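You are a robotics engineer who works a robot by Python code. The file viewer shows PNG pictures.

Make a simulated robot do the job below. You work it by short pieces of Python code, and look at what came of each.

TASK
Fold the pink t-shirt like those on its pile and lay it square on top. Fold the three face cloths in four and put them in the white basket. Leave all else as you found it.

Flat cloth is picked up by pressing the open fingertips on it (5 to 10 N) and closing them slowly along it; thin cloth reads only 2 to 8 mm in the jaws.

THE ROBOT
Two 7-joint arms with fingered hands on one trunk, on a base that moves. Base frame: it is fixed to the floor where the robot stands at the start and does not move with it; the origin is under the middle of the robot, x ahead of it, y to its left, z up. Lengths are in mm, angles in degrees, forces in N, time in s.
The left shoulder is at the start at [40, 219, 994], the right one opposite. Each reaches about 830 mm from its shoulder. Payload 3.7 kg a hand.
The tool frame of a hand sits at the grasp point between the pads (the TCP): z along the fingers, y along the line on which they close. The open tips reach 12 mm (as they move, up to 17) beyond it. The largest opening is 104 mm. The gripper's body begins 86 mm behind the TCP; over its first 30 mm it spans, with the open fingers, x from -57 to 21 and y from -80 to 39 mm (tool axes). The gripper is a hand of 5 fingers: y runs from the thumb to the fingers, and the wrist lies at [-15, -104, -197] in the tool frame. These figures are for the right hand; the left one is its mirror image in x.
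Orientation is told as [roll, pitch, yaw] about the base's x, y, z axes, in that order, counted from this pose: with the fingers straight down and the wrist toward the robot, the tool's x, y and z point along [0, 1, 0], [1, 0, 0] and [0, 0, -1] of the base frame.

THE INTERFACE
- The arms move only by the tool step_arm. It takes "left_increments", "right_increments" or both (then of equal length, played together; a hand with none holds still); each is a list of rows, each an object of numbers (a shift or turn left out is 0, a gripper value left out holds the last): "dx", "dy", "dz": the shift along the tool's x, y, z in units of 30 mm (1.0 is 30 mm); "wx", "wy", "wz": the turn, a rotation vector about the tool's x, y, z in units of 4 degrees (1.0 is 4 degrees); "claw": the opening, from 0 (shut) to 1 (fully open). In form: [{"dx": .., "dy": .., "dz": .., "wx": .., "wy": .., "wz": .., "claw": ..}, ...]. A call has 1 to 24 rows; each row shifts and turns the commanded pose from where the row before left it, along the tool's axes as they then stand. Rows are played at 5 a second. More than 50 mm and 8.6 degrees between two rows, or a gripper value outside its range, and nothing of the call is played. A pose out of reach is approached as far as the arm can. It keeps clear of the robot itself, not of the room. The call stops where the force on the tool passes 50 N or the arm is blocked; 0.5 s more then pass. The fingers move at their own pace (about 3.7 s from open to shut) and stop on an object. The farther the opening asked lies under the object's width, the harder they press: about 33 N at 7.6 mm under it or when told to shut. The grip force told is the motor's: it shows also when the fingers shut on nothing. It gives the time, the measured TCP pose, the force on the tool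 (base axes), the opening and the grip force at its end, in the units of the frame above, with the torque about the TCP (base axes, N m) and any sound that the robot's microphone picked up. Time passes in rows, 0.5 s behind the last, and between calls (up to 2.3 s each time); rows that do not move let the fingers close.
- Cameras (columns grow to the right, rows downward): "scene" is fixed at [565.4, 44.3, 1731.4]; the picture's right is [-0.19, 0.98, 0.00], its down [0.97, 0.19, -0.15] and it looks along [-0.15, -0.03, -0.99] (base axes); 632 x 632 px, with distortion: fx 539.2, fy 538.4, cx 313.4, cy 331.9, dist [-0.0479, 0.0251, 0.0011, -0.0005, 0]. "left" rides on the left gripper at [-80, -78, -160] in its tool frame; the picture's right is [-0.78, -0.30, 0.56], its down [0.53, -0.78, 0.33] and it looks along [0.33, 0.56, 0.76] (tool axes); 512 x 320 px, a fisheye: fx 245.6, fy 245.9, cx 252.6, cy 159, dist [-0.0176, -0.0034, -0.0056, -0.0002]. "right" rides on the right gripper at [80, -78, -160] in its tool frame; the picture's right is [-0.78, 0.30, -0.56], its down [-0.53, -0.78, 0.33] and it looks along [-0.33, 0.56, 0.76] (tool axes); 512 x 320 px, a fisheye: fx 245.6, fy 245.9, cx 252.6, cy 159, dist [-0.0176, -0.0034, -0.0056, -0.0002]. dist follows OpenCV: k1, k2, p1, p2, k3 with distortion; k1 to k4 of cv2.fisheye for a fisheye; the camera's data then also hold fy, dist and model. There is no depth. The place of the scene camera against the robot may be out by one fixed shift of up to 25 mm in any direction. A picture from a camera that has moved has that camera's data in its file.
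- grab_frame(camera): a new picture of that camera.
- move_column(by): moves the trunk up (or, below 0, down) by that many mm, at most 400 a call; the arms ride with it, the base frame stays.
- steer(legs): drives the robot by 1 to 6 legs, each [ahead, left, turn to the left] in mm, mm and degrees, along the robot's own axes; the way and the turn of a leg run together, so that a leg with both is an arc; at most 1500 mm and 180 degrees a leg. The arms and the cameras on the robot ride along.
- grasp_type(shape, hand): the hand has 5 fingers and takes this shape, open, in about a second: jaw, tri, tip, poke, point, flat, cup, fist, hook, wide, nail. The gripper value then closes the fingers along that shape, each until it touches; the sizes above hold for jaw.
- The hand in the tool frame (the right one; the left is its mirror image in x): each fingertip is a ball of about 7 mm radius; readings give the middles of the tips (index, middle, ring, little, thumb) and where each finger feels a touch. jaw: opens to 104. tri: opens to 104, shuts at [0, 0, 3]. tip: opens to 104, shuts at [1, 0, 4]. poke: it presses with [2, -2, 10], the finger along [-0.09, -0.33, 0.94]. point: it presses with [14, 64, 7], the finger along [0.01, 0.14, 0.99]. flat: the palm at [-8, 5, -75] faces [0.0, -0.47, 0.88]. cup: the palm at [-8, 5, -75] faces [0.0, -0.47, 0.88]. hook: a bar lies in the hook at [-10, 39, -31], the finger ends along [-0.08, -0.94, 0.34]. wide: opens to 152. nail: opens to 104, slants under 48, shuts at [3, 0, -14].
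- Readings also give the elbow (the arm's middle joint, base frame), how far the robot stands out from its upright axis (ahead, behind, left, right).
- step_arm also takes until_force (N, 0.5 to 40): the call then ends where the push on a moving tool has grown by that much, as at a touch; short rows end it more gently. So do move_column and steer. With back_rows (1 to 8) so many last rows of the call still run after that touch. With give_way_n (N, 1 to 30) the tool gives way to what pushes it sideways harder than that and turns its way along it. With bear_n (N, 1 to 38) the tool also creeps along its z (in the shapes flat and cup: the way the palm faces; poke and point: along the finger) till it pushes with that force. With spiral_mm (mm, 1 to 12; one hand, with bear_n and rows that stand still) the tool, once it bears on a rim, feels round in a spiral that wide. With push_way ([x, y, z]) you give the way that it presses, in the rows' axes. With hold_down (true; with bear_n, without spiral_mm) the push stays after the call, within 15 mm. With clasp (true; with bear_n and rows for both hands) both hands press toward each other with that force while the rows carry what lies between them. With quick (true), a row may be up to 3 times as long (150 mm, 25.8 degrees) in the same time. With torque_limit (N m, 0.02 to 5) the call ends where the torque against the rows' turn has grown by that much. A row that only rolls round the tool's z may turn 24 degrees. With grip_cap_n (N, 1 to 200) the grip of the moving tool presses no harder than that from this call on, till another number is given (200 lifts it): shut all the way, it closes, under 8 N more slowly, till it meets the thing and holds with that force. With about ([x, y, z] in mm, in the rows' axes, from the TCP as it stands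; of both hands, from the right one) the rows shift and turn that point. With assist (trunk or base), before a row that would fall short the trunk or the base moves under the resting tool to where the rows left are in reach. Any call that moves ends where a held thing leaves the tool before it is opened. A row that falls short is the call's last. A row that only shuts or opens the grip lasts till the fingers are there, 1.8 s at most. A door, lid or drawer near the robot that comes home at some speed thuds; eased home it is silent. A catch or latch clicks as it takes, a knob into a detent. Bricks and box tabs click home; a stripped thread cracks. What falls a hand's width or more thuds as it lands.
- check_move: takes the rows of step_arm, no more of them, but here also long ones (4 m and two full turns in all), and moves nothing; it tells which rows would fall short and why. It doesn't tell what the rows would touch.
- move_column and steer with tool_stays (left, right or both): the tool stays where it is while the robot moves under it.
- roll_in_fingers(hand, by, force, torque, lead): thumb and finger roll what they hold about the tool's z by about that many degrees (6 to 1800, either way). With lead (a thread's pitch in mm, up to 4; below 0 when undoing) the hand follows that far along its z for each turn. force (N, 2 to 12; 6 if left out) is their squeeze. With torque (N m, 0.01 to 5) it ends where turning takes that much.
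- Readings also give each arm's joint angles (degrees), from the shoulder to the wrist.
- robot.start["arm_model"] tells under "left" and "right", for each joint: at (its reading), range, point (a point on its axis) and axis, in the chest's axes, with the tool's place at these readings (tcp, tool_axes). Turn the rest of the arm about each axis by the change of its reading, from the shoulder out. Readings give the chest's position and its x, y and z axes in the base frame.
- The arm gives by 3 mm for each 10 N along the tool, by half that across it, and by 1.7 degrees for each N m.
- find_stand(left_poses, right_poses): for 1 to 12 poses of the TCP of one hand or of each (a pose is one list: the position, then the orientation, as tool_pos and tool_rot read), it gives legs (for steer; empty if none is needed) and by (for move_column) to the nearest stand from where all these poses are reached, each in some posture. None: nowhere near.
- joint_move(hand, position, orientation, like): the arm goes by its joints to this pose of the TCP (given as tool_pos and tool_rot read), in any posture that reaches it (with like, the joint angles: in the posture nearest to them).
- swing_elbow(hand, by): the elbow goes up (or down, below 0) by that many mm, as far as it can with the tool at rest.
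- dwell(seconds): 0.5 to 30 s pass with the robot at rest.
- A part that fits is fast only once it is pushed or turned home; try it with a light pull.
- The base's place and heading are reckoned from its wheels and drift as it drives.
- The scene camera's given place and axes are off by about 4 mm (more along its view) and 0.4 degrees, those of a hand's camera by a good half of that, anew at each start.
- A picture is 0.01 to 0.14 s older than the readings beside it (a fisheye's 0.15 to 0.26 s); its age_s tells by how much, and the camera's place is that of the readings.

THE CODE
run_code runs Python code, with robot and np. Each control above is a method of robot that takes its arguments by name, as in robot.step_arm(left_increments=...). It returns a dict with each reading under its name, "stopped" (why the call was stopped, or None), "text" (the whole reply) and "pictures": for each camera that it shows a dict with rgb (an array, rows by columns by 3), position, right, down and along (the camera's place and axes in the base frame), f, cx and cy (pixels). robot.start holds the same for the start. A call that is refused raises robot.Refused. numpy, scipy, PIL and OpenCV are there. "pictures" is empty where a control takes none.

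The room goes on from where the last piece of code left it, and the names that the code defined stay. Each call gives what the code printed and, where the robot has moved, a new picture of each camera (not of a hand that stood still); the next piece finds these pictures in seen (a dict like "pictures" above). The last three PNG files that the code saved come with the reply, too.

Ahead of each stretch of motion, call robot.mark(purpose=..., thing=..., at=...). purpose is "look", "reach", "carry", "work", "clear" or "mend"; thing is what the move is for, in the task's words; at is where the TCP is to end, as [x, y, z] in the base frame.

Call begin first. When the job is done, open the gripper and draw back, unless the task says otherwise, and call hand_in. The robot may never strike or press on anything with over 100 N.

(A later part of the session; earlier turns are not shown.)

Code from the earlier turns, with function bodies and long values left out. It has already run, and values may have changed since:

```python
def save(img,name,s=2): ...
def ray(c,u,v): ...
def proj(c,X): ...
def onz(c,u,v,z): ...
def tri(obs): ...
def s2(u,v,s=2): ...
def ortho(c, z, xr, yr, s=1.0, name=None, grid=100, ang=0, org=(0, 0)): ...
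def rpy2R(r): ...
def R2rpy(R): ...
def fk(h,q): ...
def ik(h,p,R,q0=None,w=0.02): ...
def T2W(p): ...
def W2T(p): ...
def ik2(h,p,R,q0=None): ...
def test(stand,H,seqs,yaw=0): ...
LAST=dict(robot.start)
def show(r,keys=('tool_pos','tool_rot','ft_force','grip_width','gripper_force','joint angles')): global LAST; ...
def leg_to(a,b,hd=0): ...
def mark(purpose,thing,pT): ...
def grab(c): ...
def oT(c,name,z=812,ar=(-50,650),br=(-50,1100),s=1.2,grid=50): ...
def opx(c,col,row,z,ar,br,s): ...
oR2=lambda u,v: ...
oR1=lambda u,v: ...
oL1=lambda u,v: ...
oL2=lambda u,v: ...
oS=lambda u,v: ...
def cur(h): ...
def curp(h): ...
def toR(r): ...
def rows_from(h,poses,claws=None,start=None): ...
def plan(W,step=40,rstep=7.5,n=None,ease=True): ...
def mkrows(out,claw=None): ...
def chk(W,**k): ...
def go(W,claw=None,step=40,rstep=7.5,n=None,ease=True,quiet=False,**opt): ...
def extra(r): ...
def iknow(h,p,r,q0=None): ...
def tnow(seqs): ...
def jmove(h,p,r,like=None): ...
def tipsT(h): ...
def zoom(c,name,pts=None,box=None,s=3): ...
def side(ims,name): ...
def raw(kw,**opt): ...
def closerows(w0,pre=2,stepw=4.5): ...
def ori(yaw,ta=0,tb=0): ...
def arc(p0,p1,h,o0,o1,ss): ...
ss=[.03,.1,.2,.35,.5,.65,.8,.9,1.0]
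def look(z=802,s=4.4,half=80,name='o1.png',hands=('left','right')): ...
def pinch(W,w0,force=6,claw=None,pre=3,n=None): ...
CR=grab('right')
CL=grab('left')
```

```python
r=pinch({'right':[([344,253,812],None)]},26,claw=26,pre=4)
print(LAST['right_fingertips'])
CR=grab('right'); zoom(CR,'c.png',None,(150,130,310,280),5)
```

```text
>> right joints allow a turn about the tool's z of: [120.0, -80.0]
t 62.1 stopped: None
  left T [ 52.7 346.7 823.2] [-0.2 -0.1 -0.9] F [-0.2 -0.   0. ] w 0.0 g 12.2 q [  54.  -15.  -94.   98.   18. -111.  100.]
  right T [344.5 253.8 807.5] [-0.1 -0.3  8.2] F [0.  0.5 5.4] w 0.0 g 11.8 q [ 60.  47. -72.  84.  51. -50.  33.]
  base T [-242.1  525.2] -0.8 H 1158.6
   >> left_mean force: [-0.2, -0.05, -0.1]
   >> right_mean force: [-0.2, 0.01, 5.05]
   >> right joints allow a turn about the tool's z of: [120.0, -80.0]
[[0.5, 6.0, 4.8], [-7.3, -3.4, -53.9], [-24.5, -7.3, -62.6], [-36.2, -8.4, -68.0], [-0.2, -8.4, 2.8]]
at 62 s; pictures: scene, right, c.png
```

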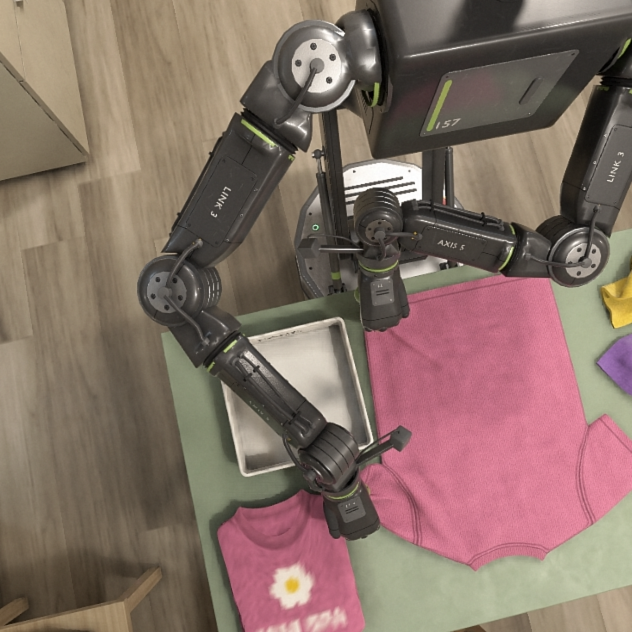

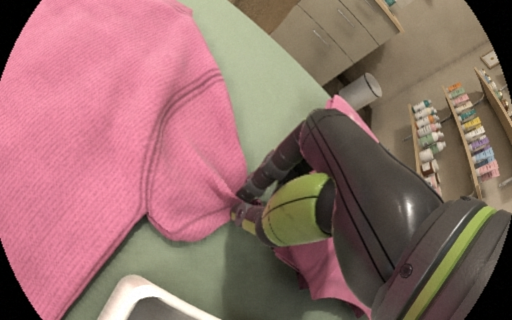

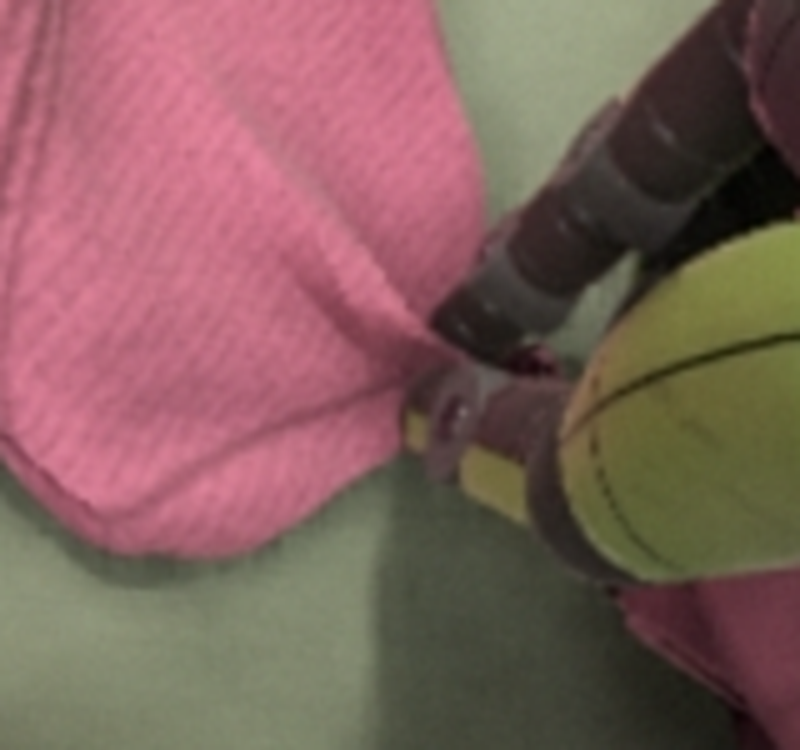

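```python
S=grab('scene');oT(S,'o1.png',z=802,ar=(-30,600),br=(150,850),s=1.8)
oT(CR,'o2.png',z=802,ar=(-30,600),br=(150,850),s=1.8)
```

```text
at 62 s; pictures: o1.png, o2.png
```

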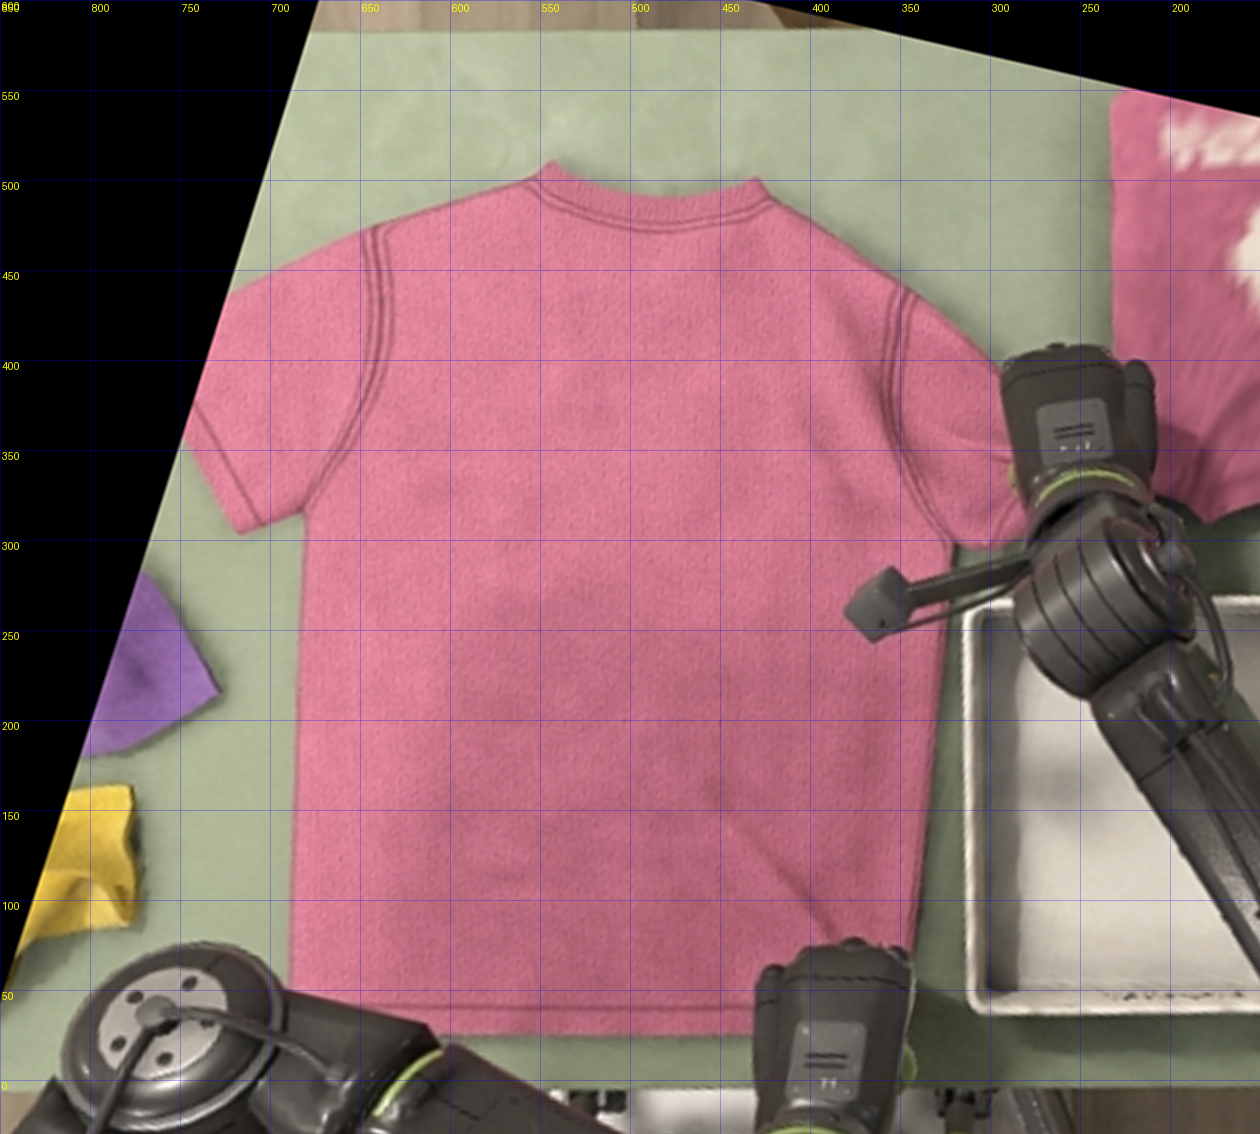

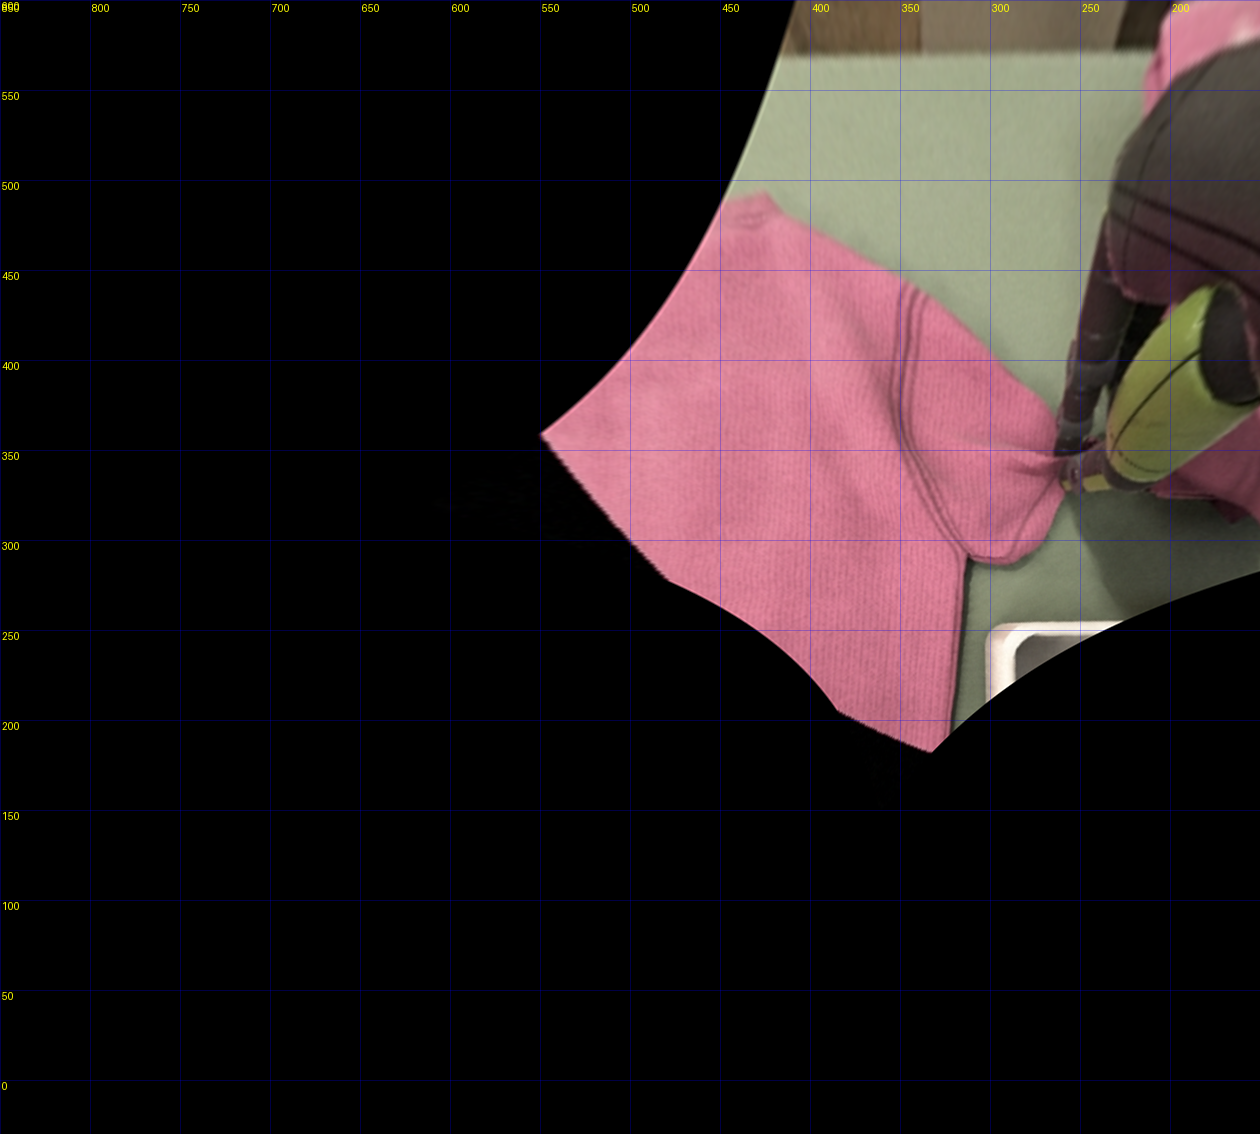

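```python
AR=arc([344.5,253.8,808],[379,532,818],122,[8,0,0],[8,-35,0],ss)
AR=[(p+np.array([12*np.sin(np.pi*s),0,0]),R) for (p,R),s in zip(AR,ss)]
AL=arc([52.7,346.7,823],[56,470,818],45,[-1,0,0],[-4,-45,0],ss)
r=chk({'right':AR,'left':AL},step=22)
if 'every row' in r['text']:
    mark('work','pink t-shirt (fold right side in)',[379,532,818])
    r=go({'right':AR,'left':AL},step=22)
    def both(name='c.png'):
        global CR,CL
        CR=grab('right');CL=grab('left')
        side([zoom(CL,None,None,(60,0,400,320),2.2),zoom(CR,None,None,(70,0,410,320),2.2)],name)
    def top(z=804,name='o1.png',ar=(-30,600),br=(200,850),s=1.7):
        global S
        S=grab('scene');oT(S,name,z=z,ar=ar,br=br,s=s)
    top();both()
```

```text
19 rows: every row is in reach
left fingertips at the last pose, as now bent (base frame): [[350.0, 211.0, 816.0], [320.0, 255.0, 854.0], [314.0, 270.0, 846.0], [307.0, 281.0, 842.0], [335.0, 207.0, 815.0]]
right fingertips at the last pose, as now bent (base frame): [[618.0, 399.0, 808.0], [601.0, 420.0, 862.0], [604.0, 410.0, 879.0], [606.0, 405.0, 890.0], [606.0, 392.0, 812.0]]
t 67.2 stopped: None
  left T [ 55.9 469.5 818.5] [-44.9  -2.8  -2.7] F [0.4 0.1 0.1] w 0.0 g 12.0 q [ 39.  37. -93. 131. -13. -59. 121.]
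  right T [379.1 531.1 813.7] [-34.6   4.9   6.2] F [-0.5  0.6  1.8] w 0.0 g 12.3 q [ 71. -19. -89.  28.  28. -75.  40.]
  base T [-242.1  525.2] -0.8 H 1158.4
   >> left joints allow a turn about the tool's z of: [180.0, -100.0]
   >> right joints allow a turn about the tool's z of: [0.0, -40.0]
at 67 s; pictures: scene, right, left, o1.png, c.png
```

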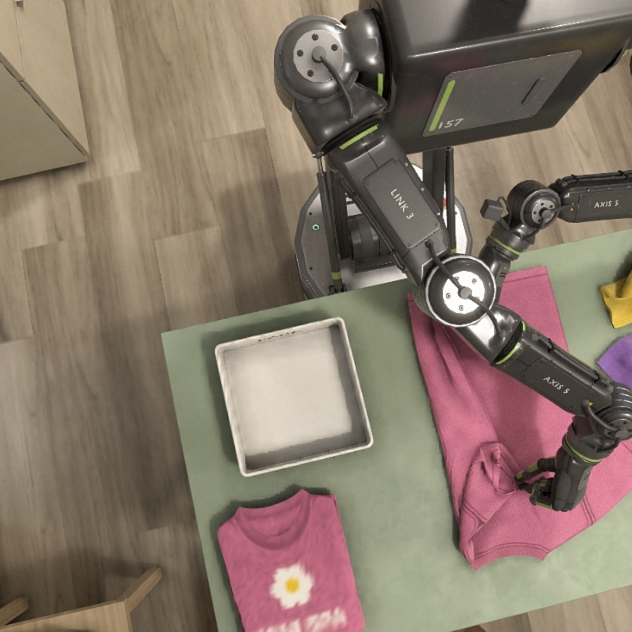

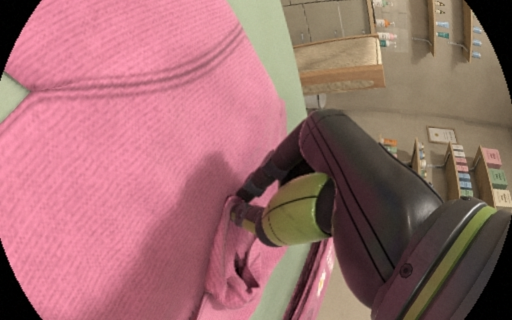

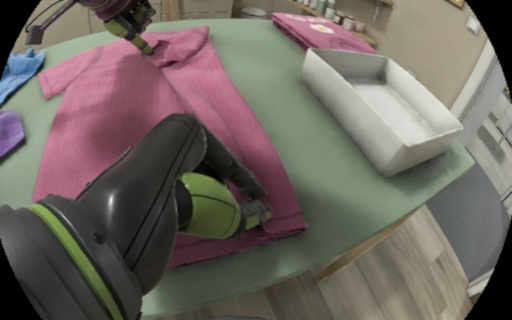

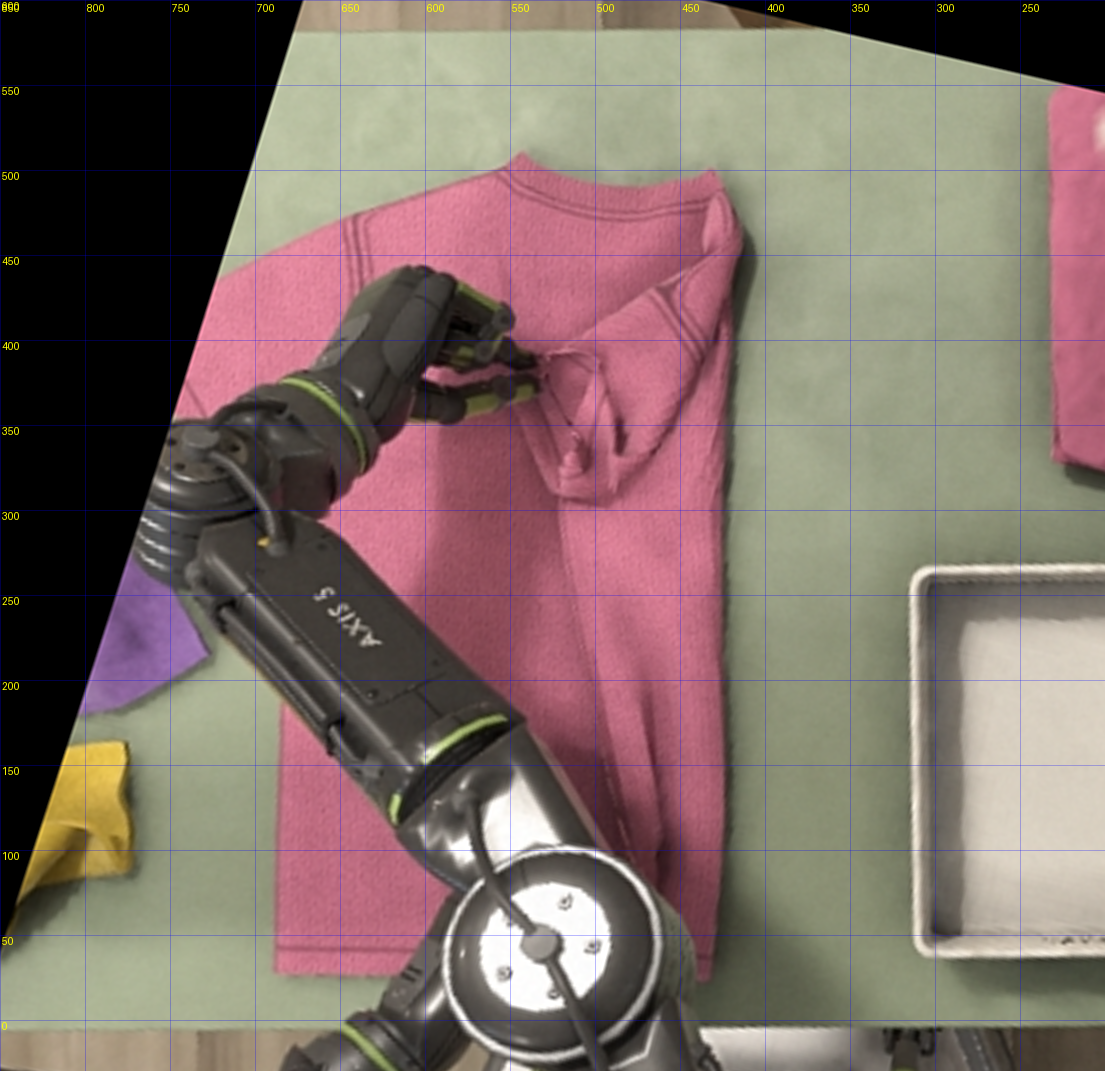

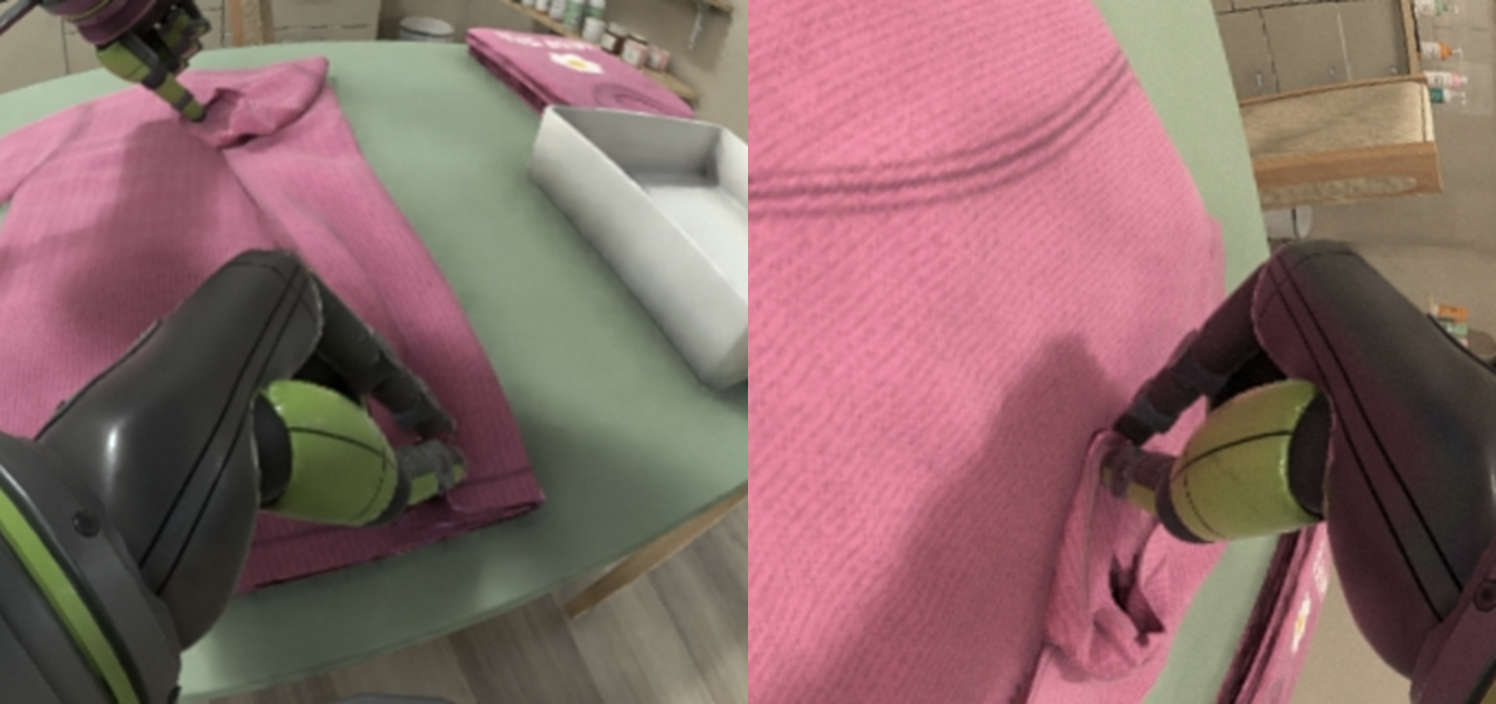

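```python
side([zoom(CL,None,None,(170,150,330,280),5),zoom(CL,None,None,(110,10,250,130),5)],'c.png')
oT(S,'o1.png',z=808,ar=(280,520),br=(390,600),s=4.5)
zoom(CR,'c2.png',None,(170,170,330,320),6)
```

```text
at 67 s; pictures: c.png, o1.png, c2.png
```

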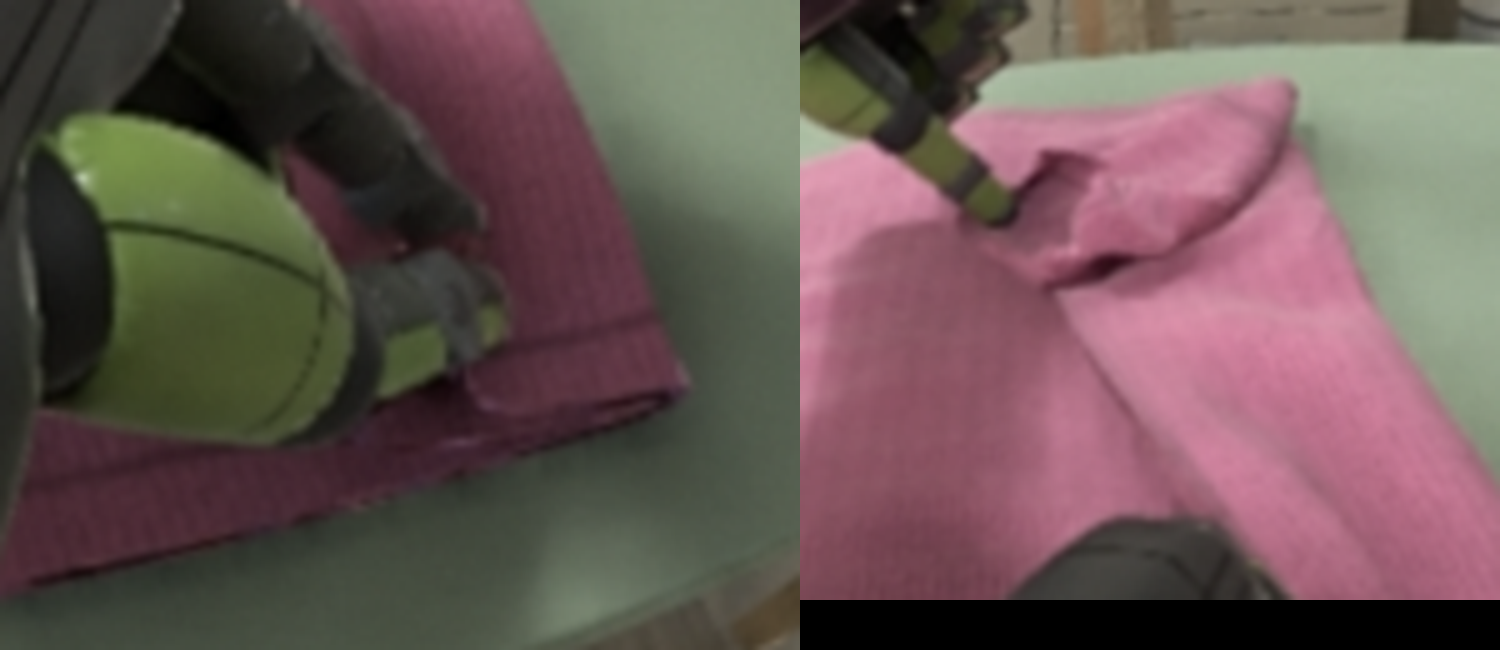

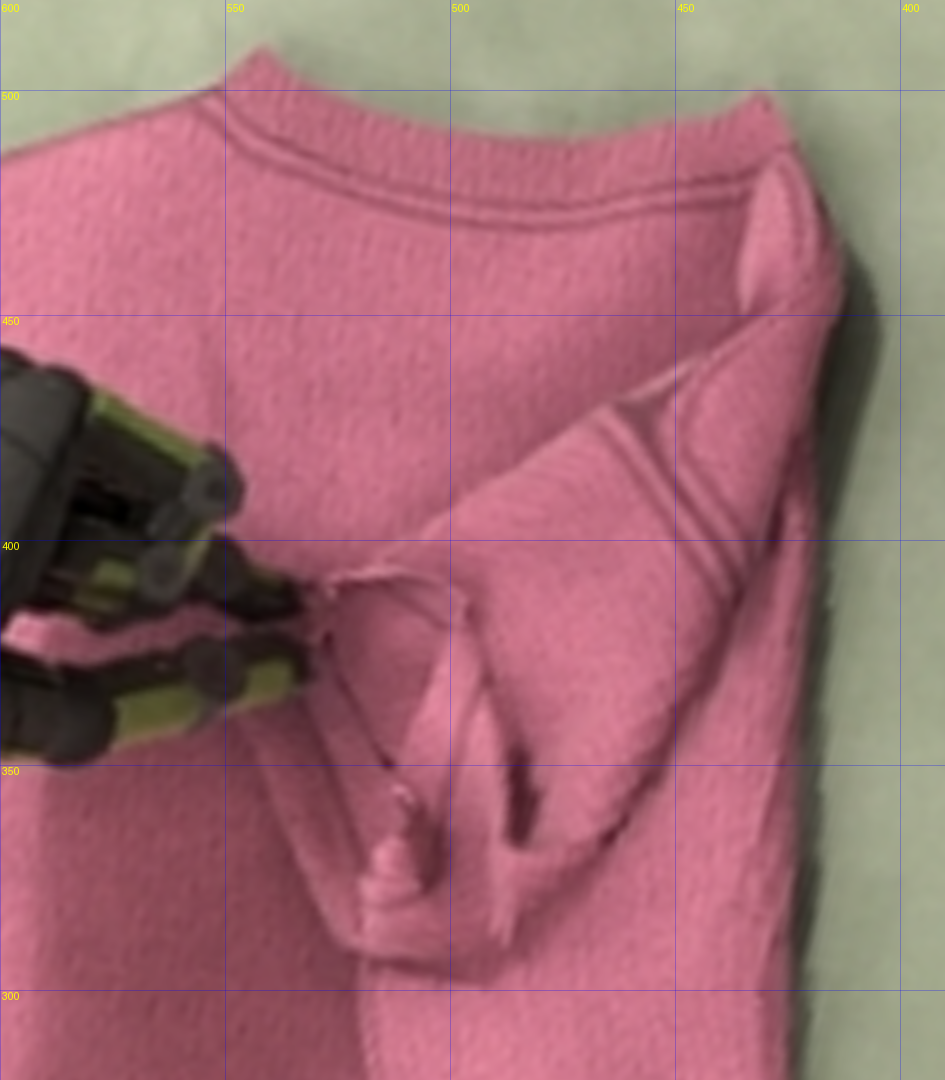

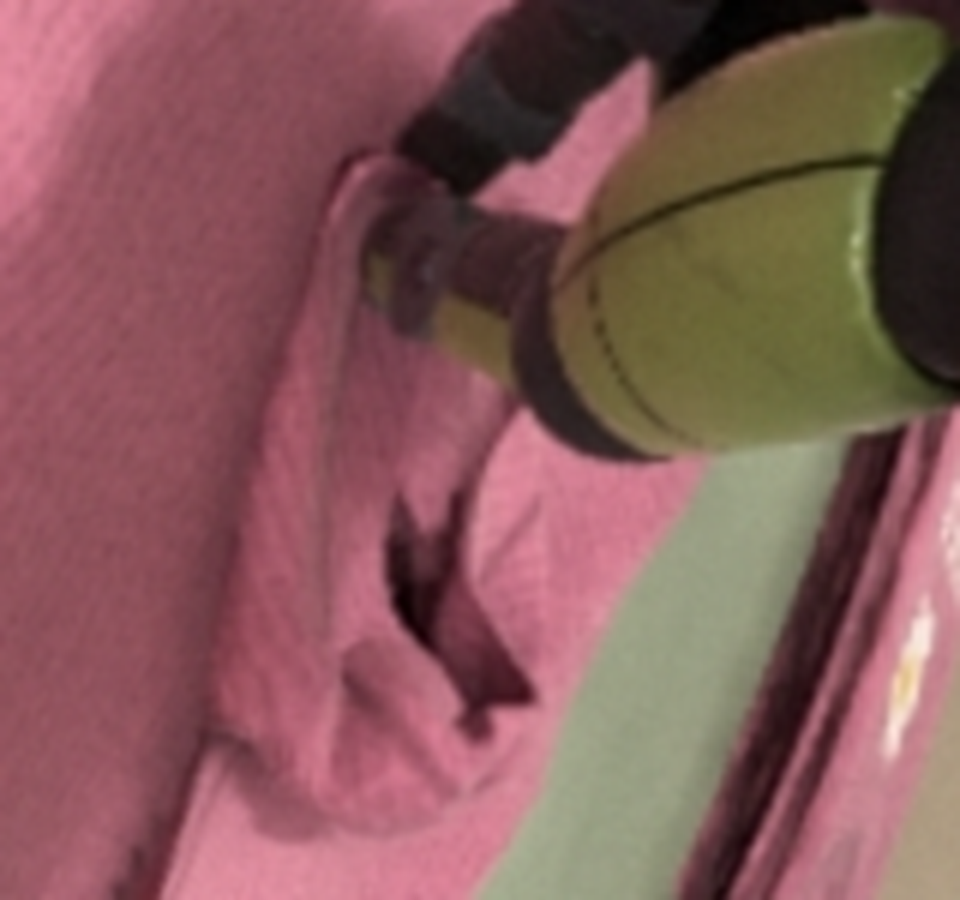

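```python
mark('mend','pink t-shirt (set the right fold line farther out)',[385,385,925])
WR=[([381,500,860],ori(8,-28)),([386,425,945],ori(8,-12)),([386,383,922],ori(8,-8))]
WL=[([55,455,838],ori(-4,-38)),([53,428,864],ori(-3,-25)),([53,406,843],ori(-3,-20))]
r=go({'right':WR,'left':WL},step=18)
top();both()
```

```text
t 71.3 stopped: None
  left T [ 52.9 406.3 843.3] [-20.1  -1.2  -3. ] F [ 0.9 -0.   0. ] w 0.0 g 11.9 q [ 50.   8. -92. 124.  10. -98. 107.]
  right T [386.5 383.3 921.9] [-8.2  1.2  8.3] F [-1.3  0.5 -0.1] w 0.0 g 12.1 q [ 75.  26. -73.  78.  46. -74.  39.]
  base T [-242.1  525.2] -0.8 H 1159.5
   >> left joints allow a turn about the tool's z of: [220.0, -60.0]
   >> right joints allow a turn about the tool's z of: [90.0, -80.0]
at 72 s; pictures: scene, right, left, o1.png, c.png
```

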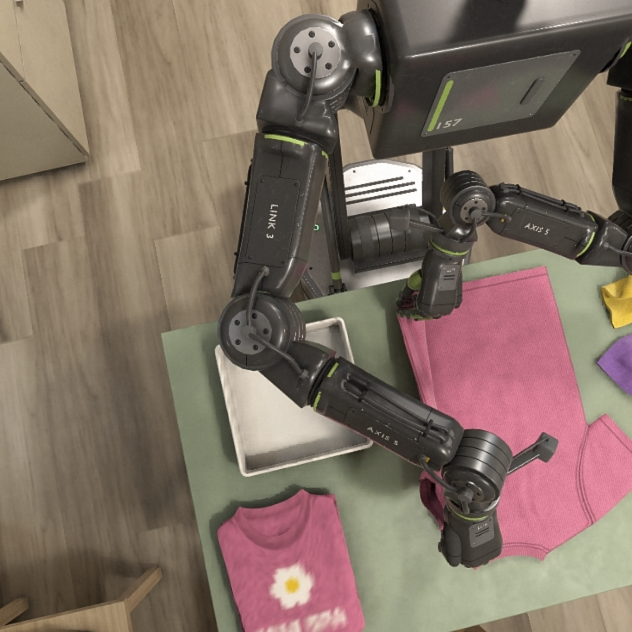

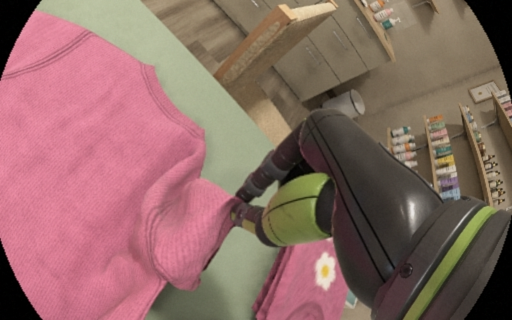

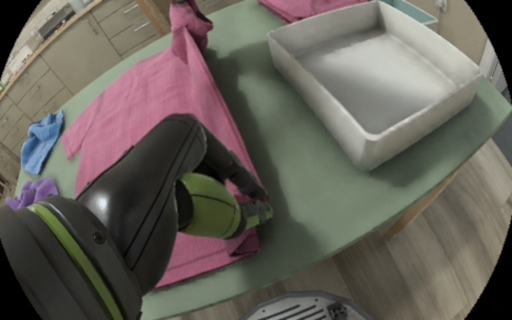

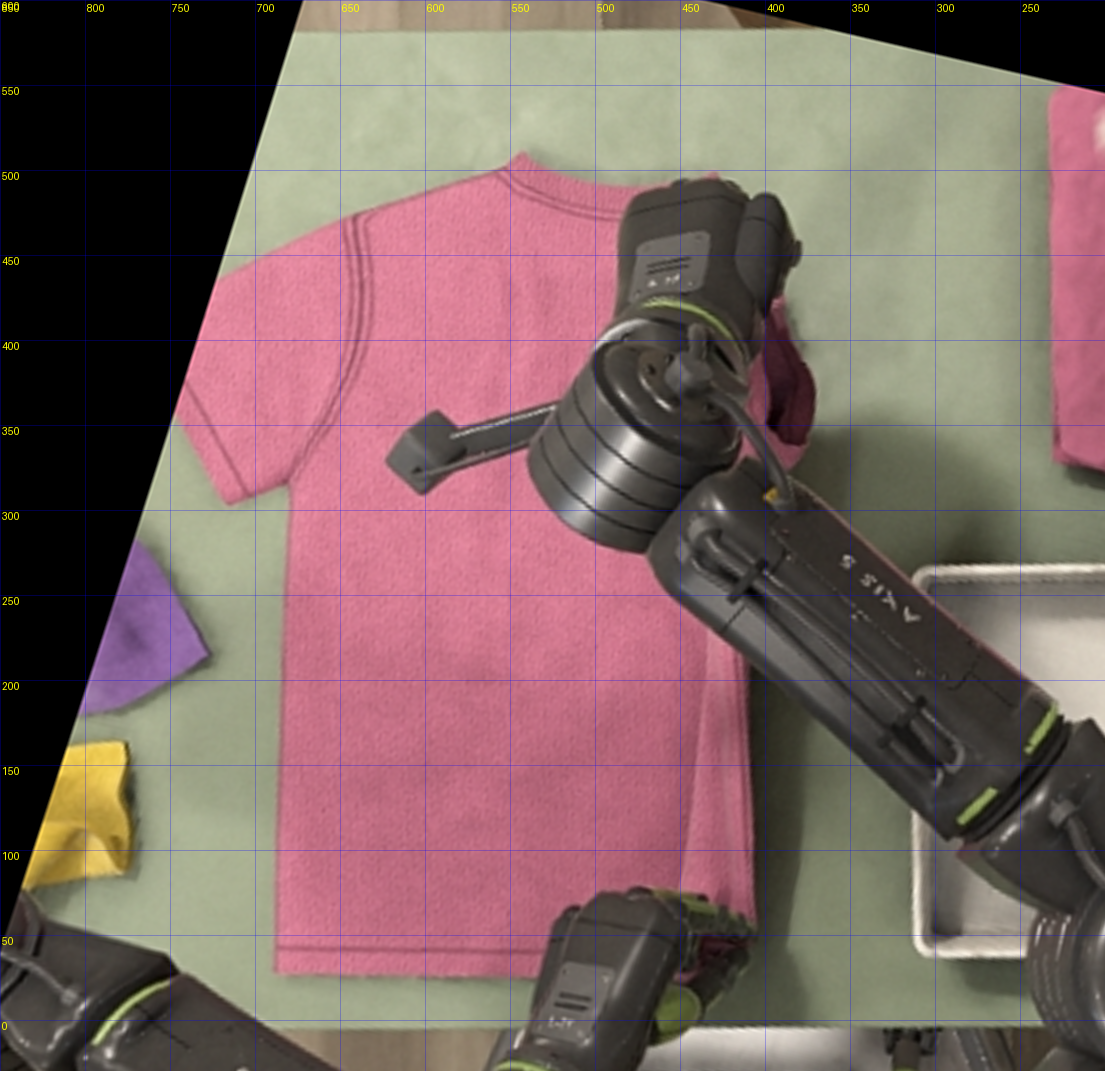

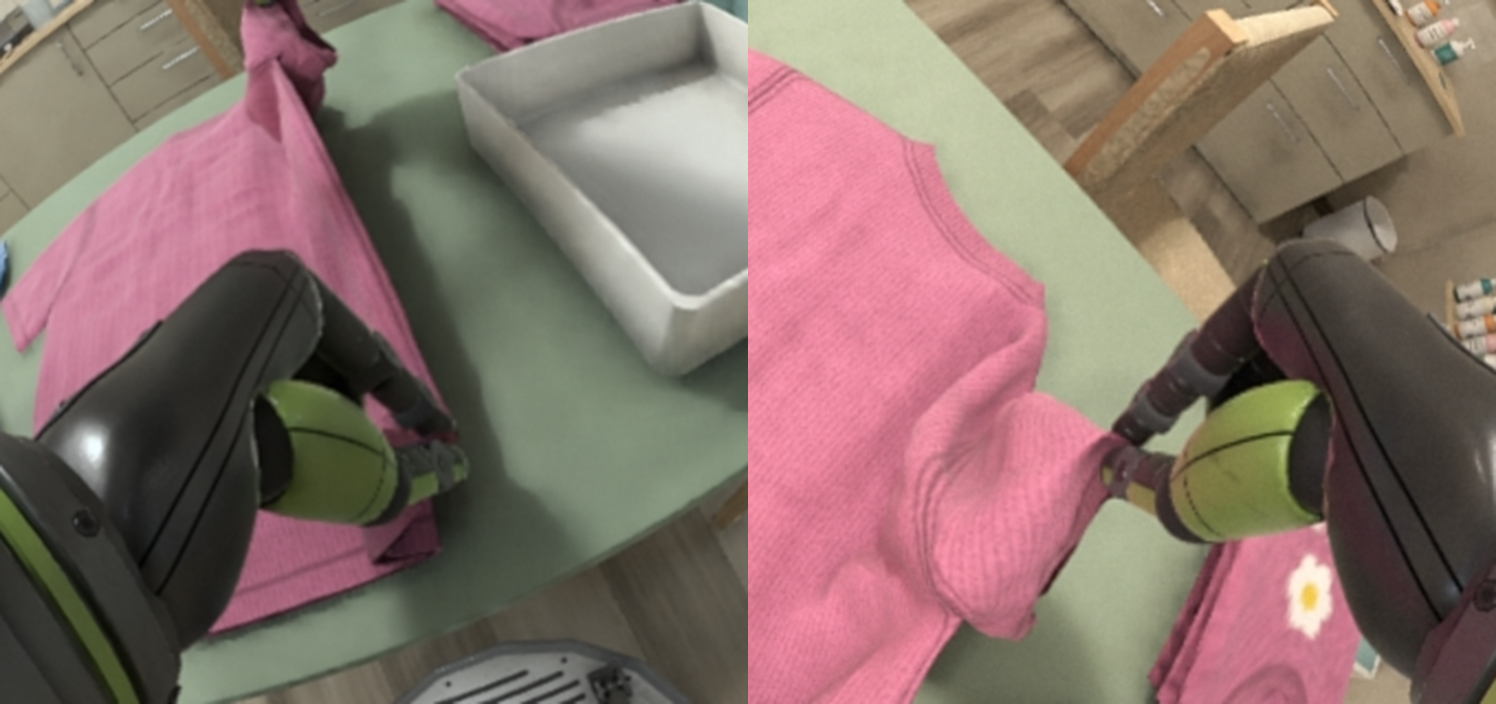

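```python
side([zoom(CL,None,None,(190,170,310,290),6),oT(CL,None,z=801,ar=(0,120),br=(370,490),s=6,grid=20)],'c.png')
zoom(CL,'c2.png',None,(120,0,260,140),6)
```

```text
at 72 s; pictures: c.png, c2.png
```

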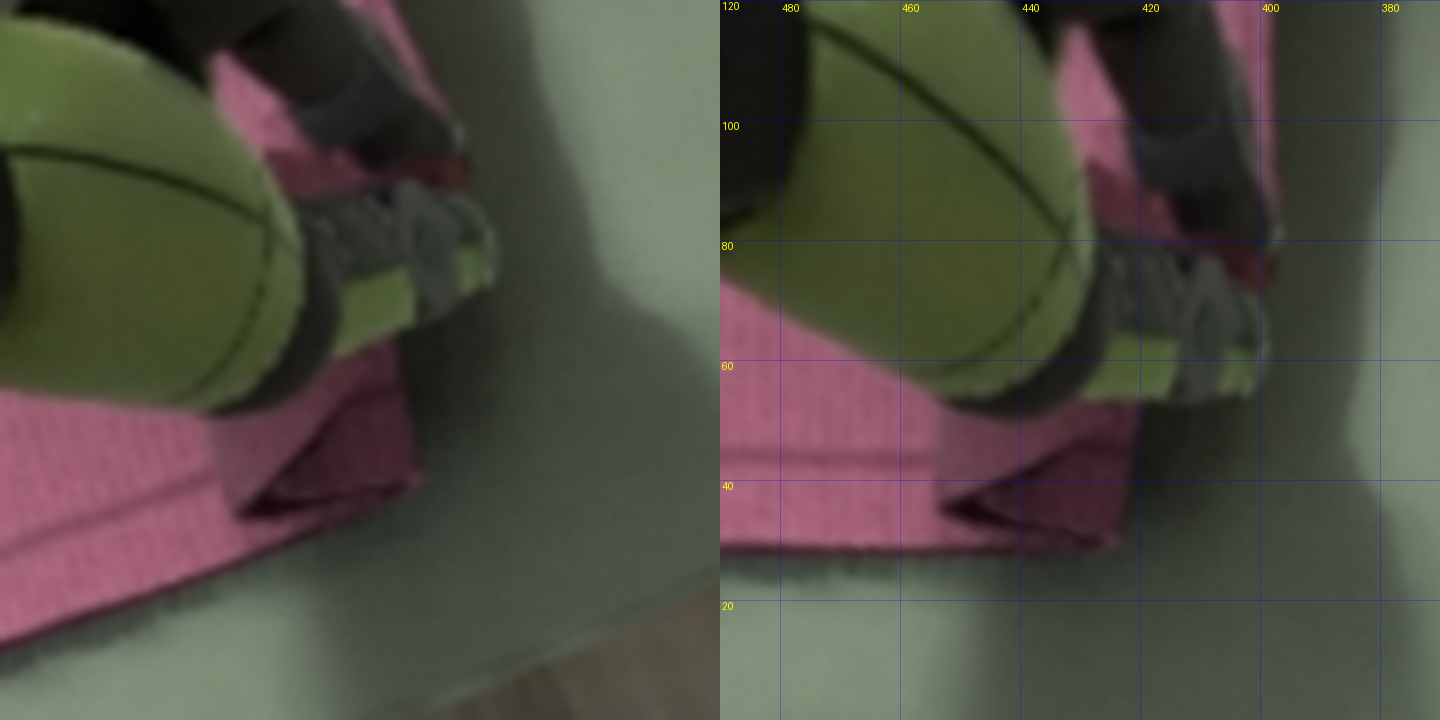

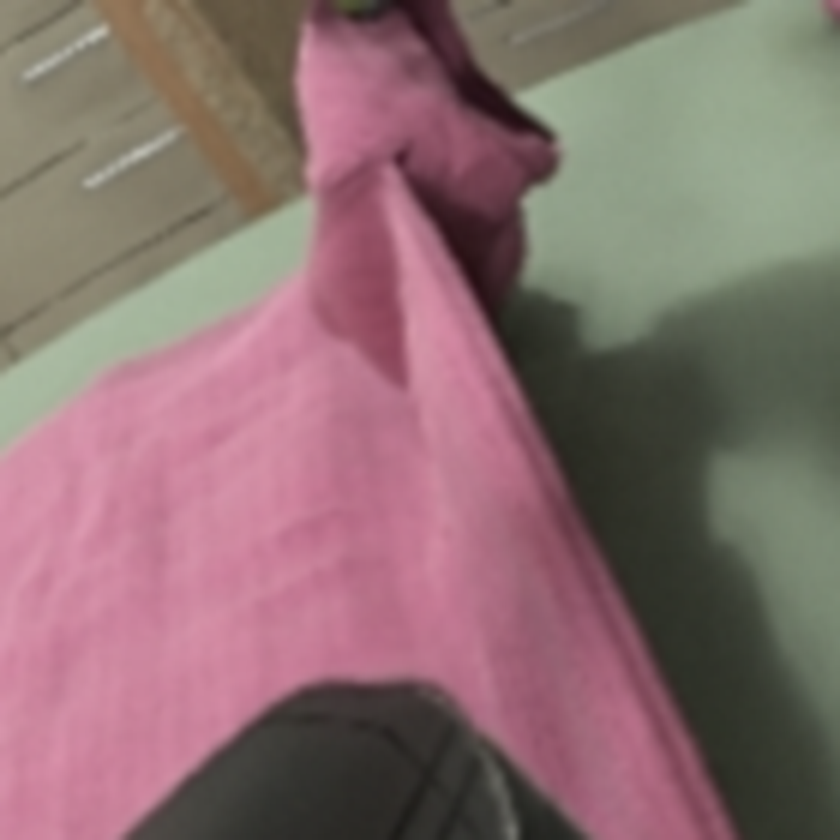

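```python
WR=[([384,335,885],ori(8,-6)),([380,282,845],ori(8,-10))]
WL=[([52,378,832],ori(-3,-20)),([52,352,820],ori(-3,-25))]
r=go({'right':WR,'left':WL},step=18)
top();both()
```

```text
t 74.1 stopped: None
  left T [ 52.  351.6 820.1] [-25.1  -0.9  -2.6] F [ 0.5  0.1 -0.2] w 0.0 g 12.4 q [ 48.   2. -94. 114.   5. -91. 111.]
  right T [379.3 282.  845.5] [-9.7  1.4  7.9] F [-0.6  0.7  0.1] w 0.0 g 11.6 q [ 66.  38. -72.  79.  44. -63.  33.]
  base T [-242.1  525.2] -0.8 H 1158.3
   >> left joints allow a turn about the tool's z of: [350.0, -40.0]
   >> right joints allow a turn about the tool's z of: [100.0, -70.0]
at 74 s; pictures: scene, right, left, o1.png, c.png
```

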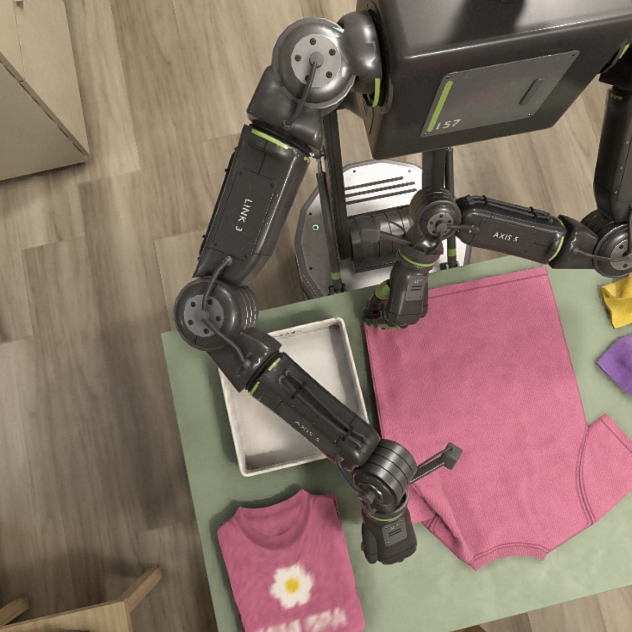

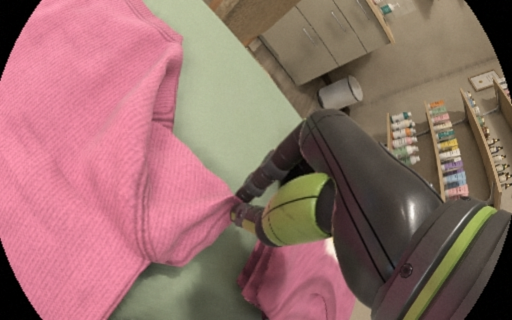

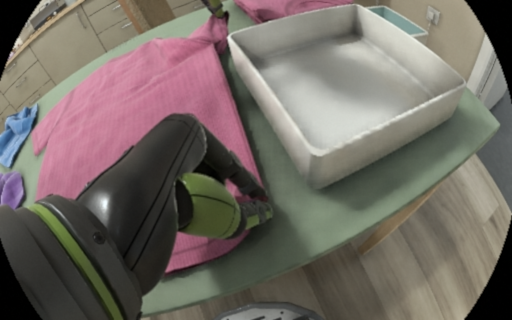

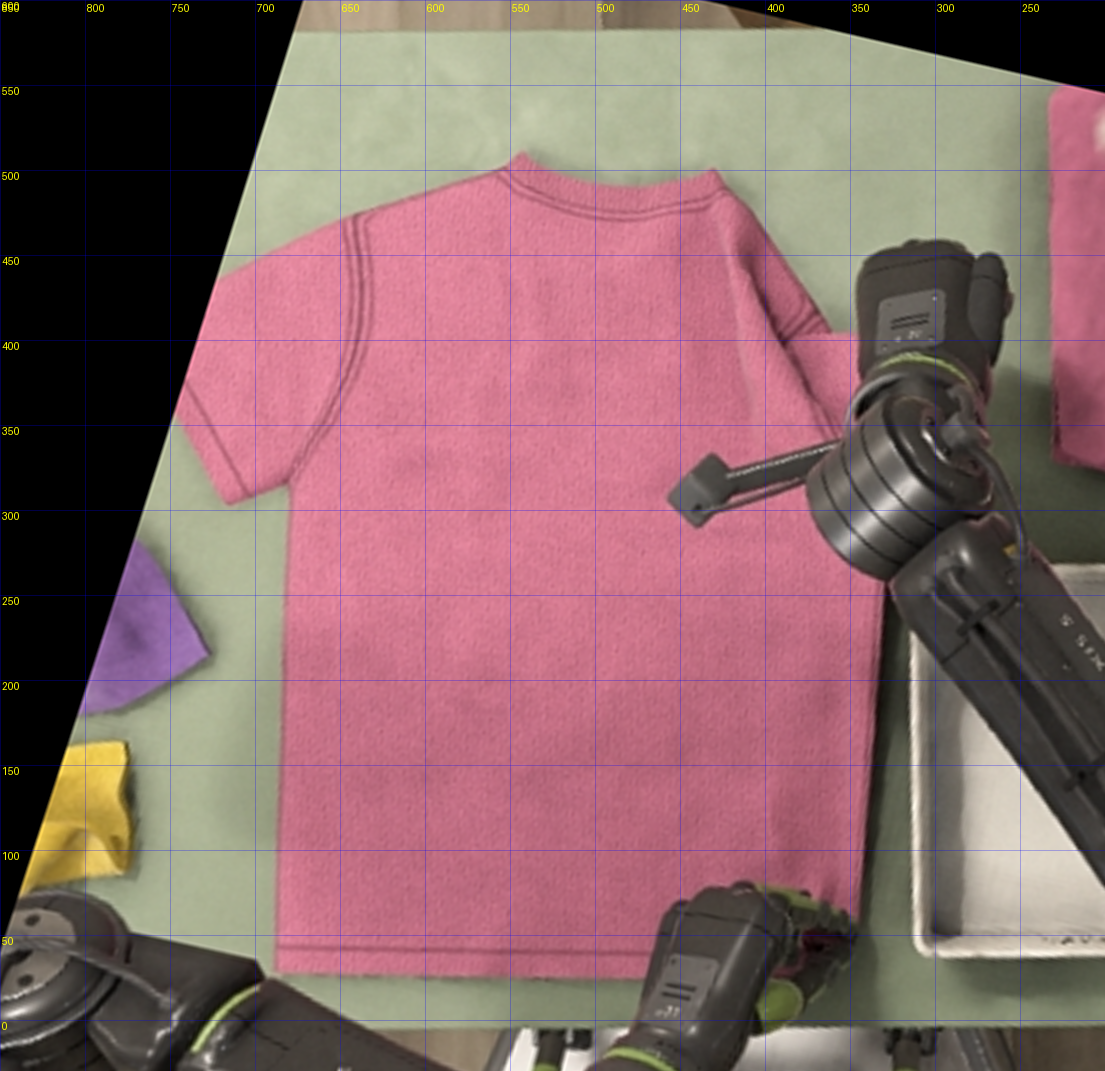

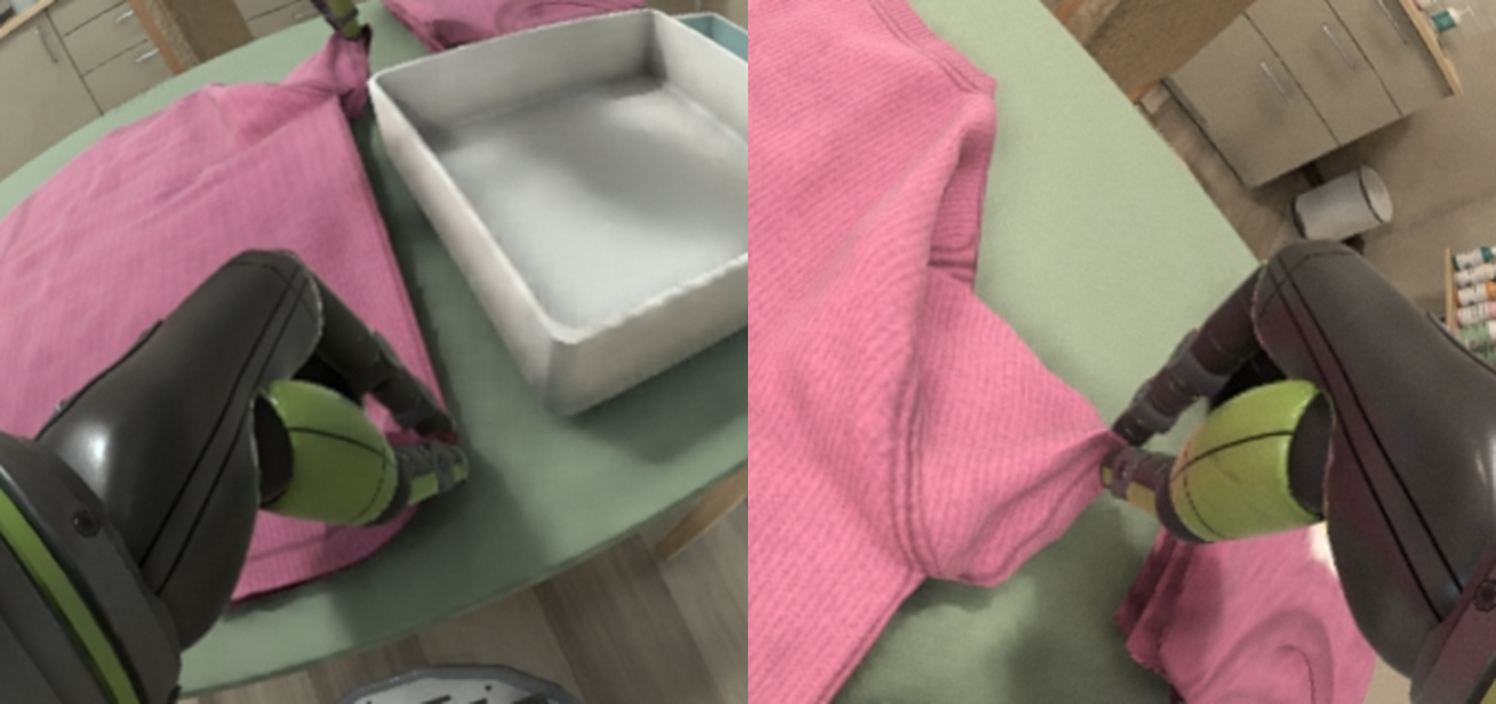

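```python
r=go({'right':[([362,266,828],ori(8,-4)),([348,254,813],ori(6,0))]},step=18,quiet=True)
r=raw(dict(right_increments=[{'claw':36/104}]))
mark('mend','pink t-shirt (grip the top edge of the right sleeve)',[385,298,809])
r=go({'right':[([352,260,835],None),([380,295,848],ori(4))]},step=25)
look(z=803,hands=('right',),s=4.5,half=110); top(name='o2.png')
```

```text
>> right joints allow a turn about the tool's z of: [120.0, -80.0]
t 76.6 stopped: None
  left T [ 52.3 351.7 819.7] [-25.1  -0.9  -2.6] F [-0.1 -0.1 -0.6] w 0.0 g 12.3 q [ 48.   2. -94. 114.   5. -90. 111.]
  right T [348.2 254.1 813.1] [-0.1  0.   5.7] F [0.1 0.2 0.1] w 39.3 g 0.1 q [ 60.  47. -70.  84.  49. -53.  36.]
  base T [-242.1  525.2] -0.8 H 1158.6
   >> left_mean force: [-0.14, 0.1, -0.34]
   >> right_mean force: [-0.03, 0.26, 0.04]
   >> right joints allow a turn about the tool's z of: [120.0, -80.0]
t 77.8 stopped: None
  left T [ 52.3 351.7 819.7] [-25.   -0.9  -2.6] F [-0.1  0.1 -0.4] w 0.0 g 11.9 q [ 48.   2. -94. 114.   5. -90. 111.]
  right T [380.7 295.  847.8] [-0.   0.1  4. ] F [-0.1 -0.1 -0.1] w 39.3 g 0.1 q [ 65.  39. -69.  79.  48. -59.  38.]
  base T [-242.1  525.2] -0.8 H 1158.6
   >> right joints allow a turn about the tool's z of: [100.0, -70.0]
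at 78 s; pictures: scene, right, o1.png, o2.png
```

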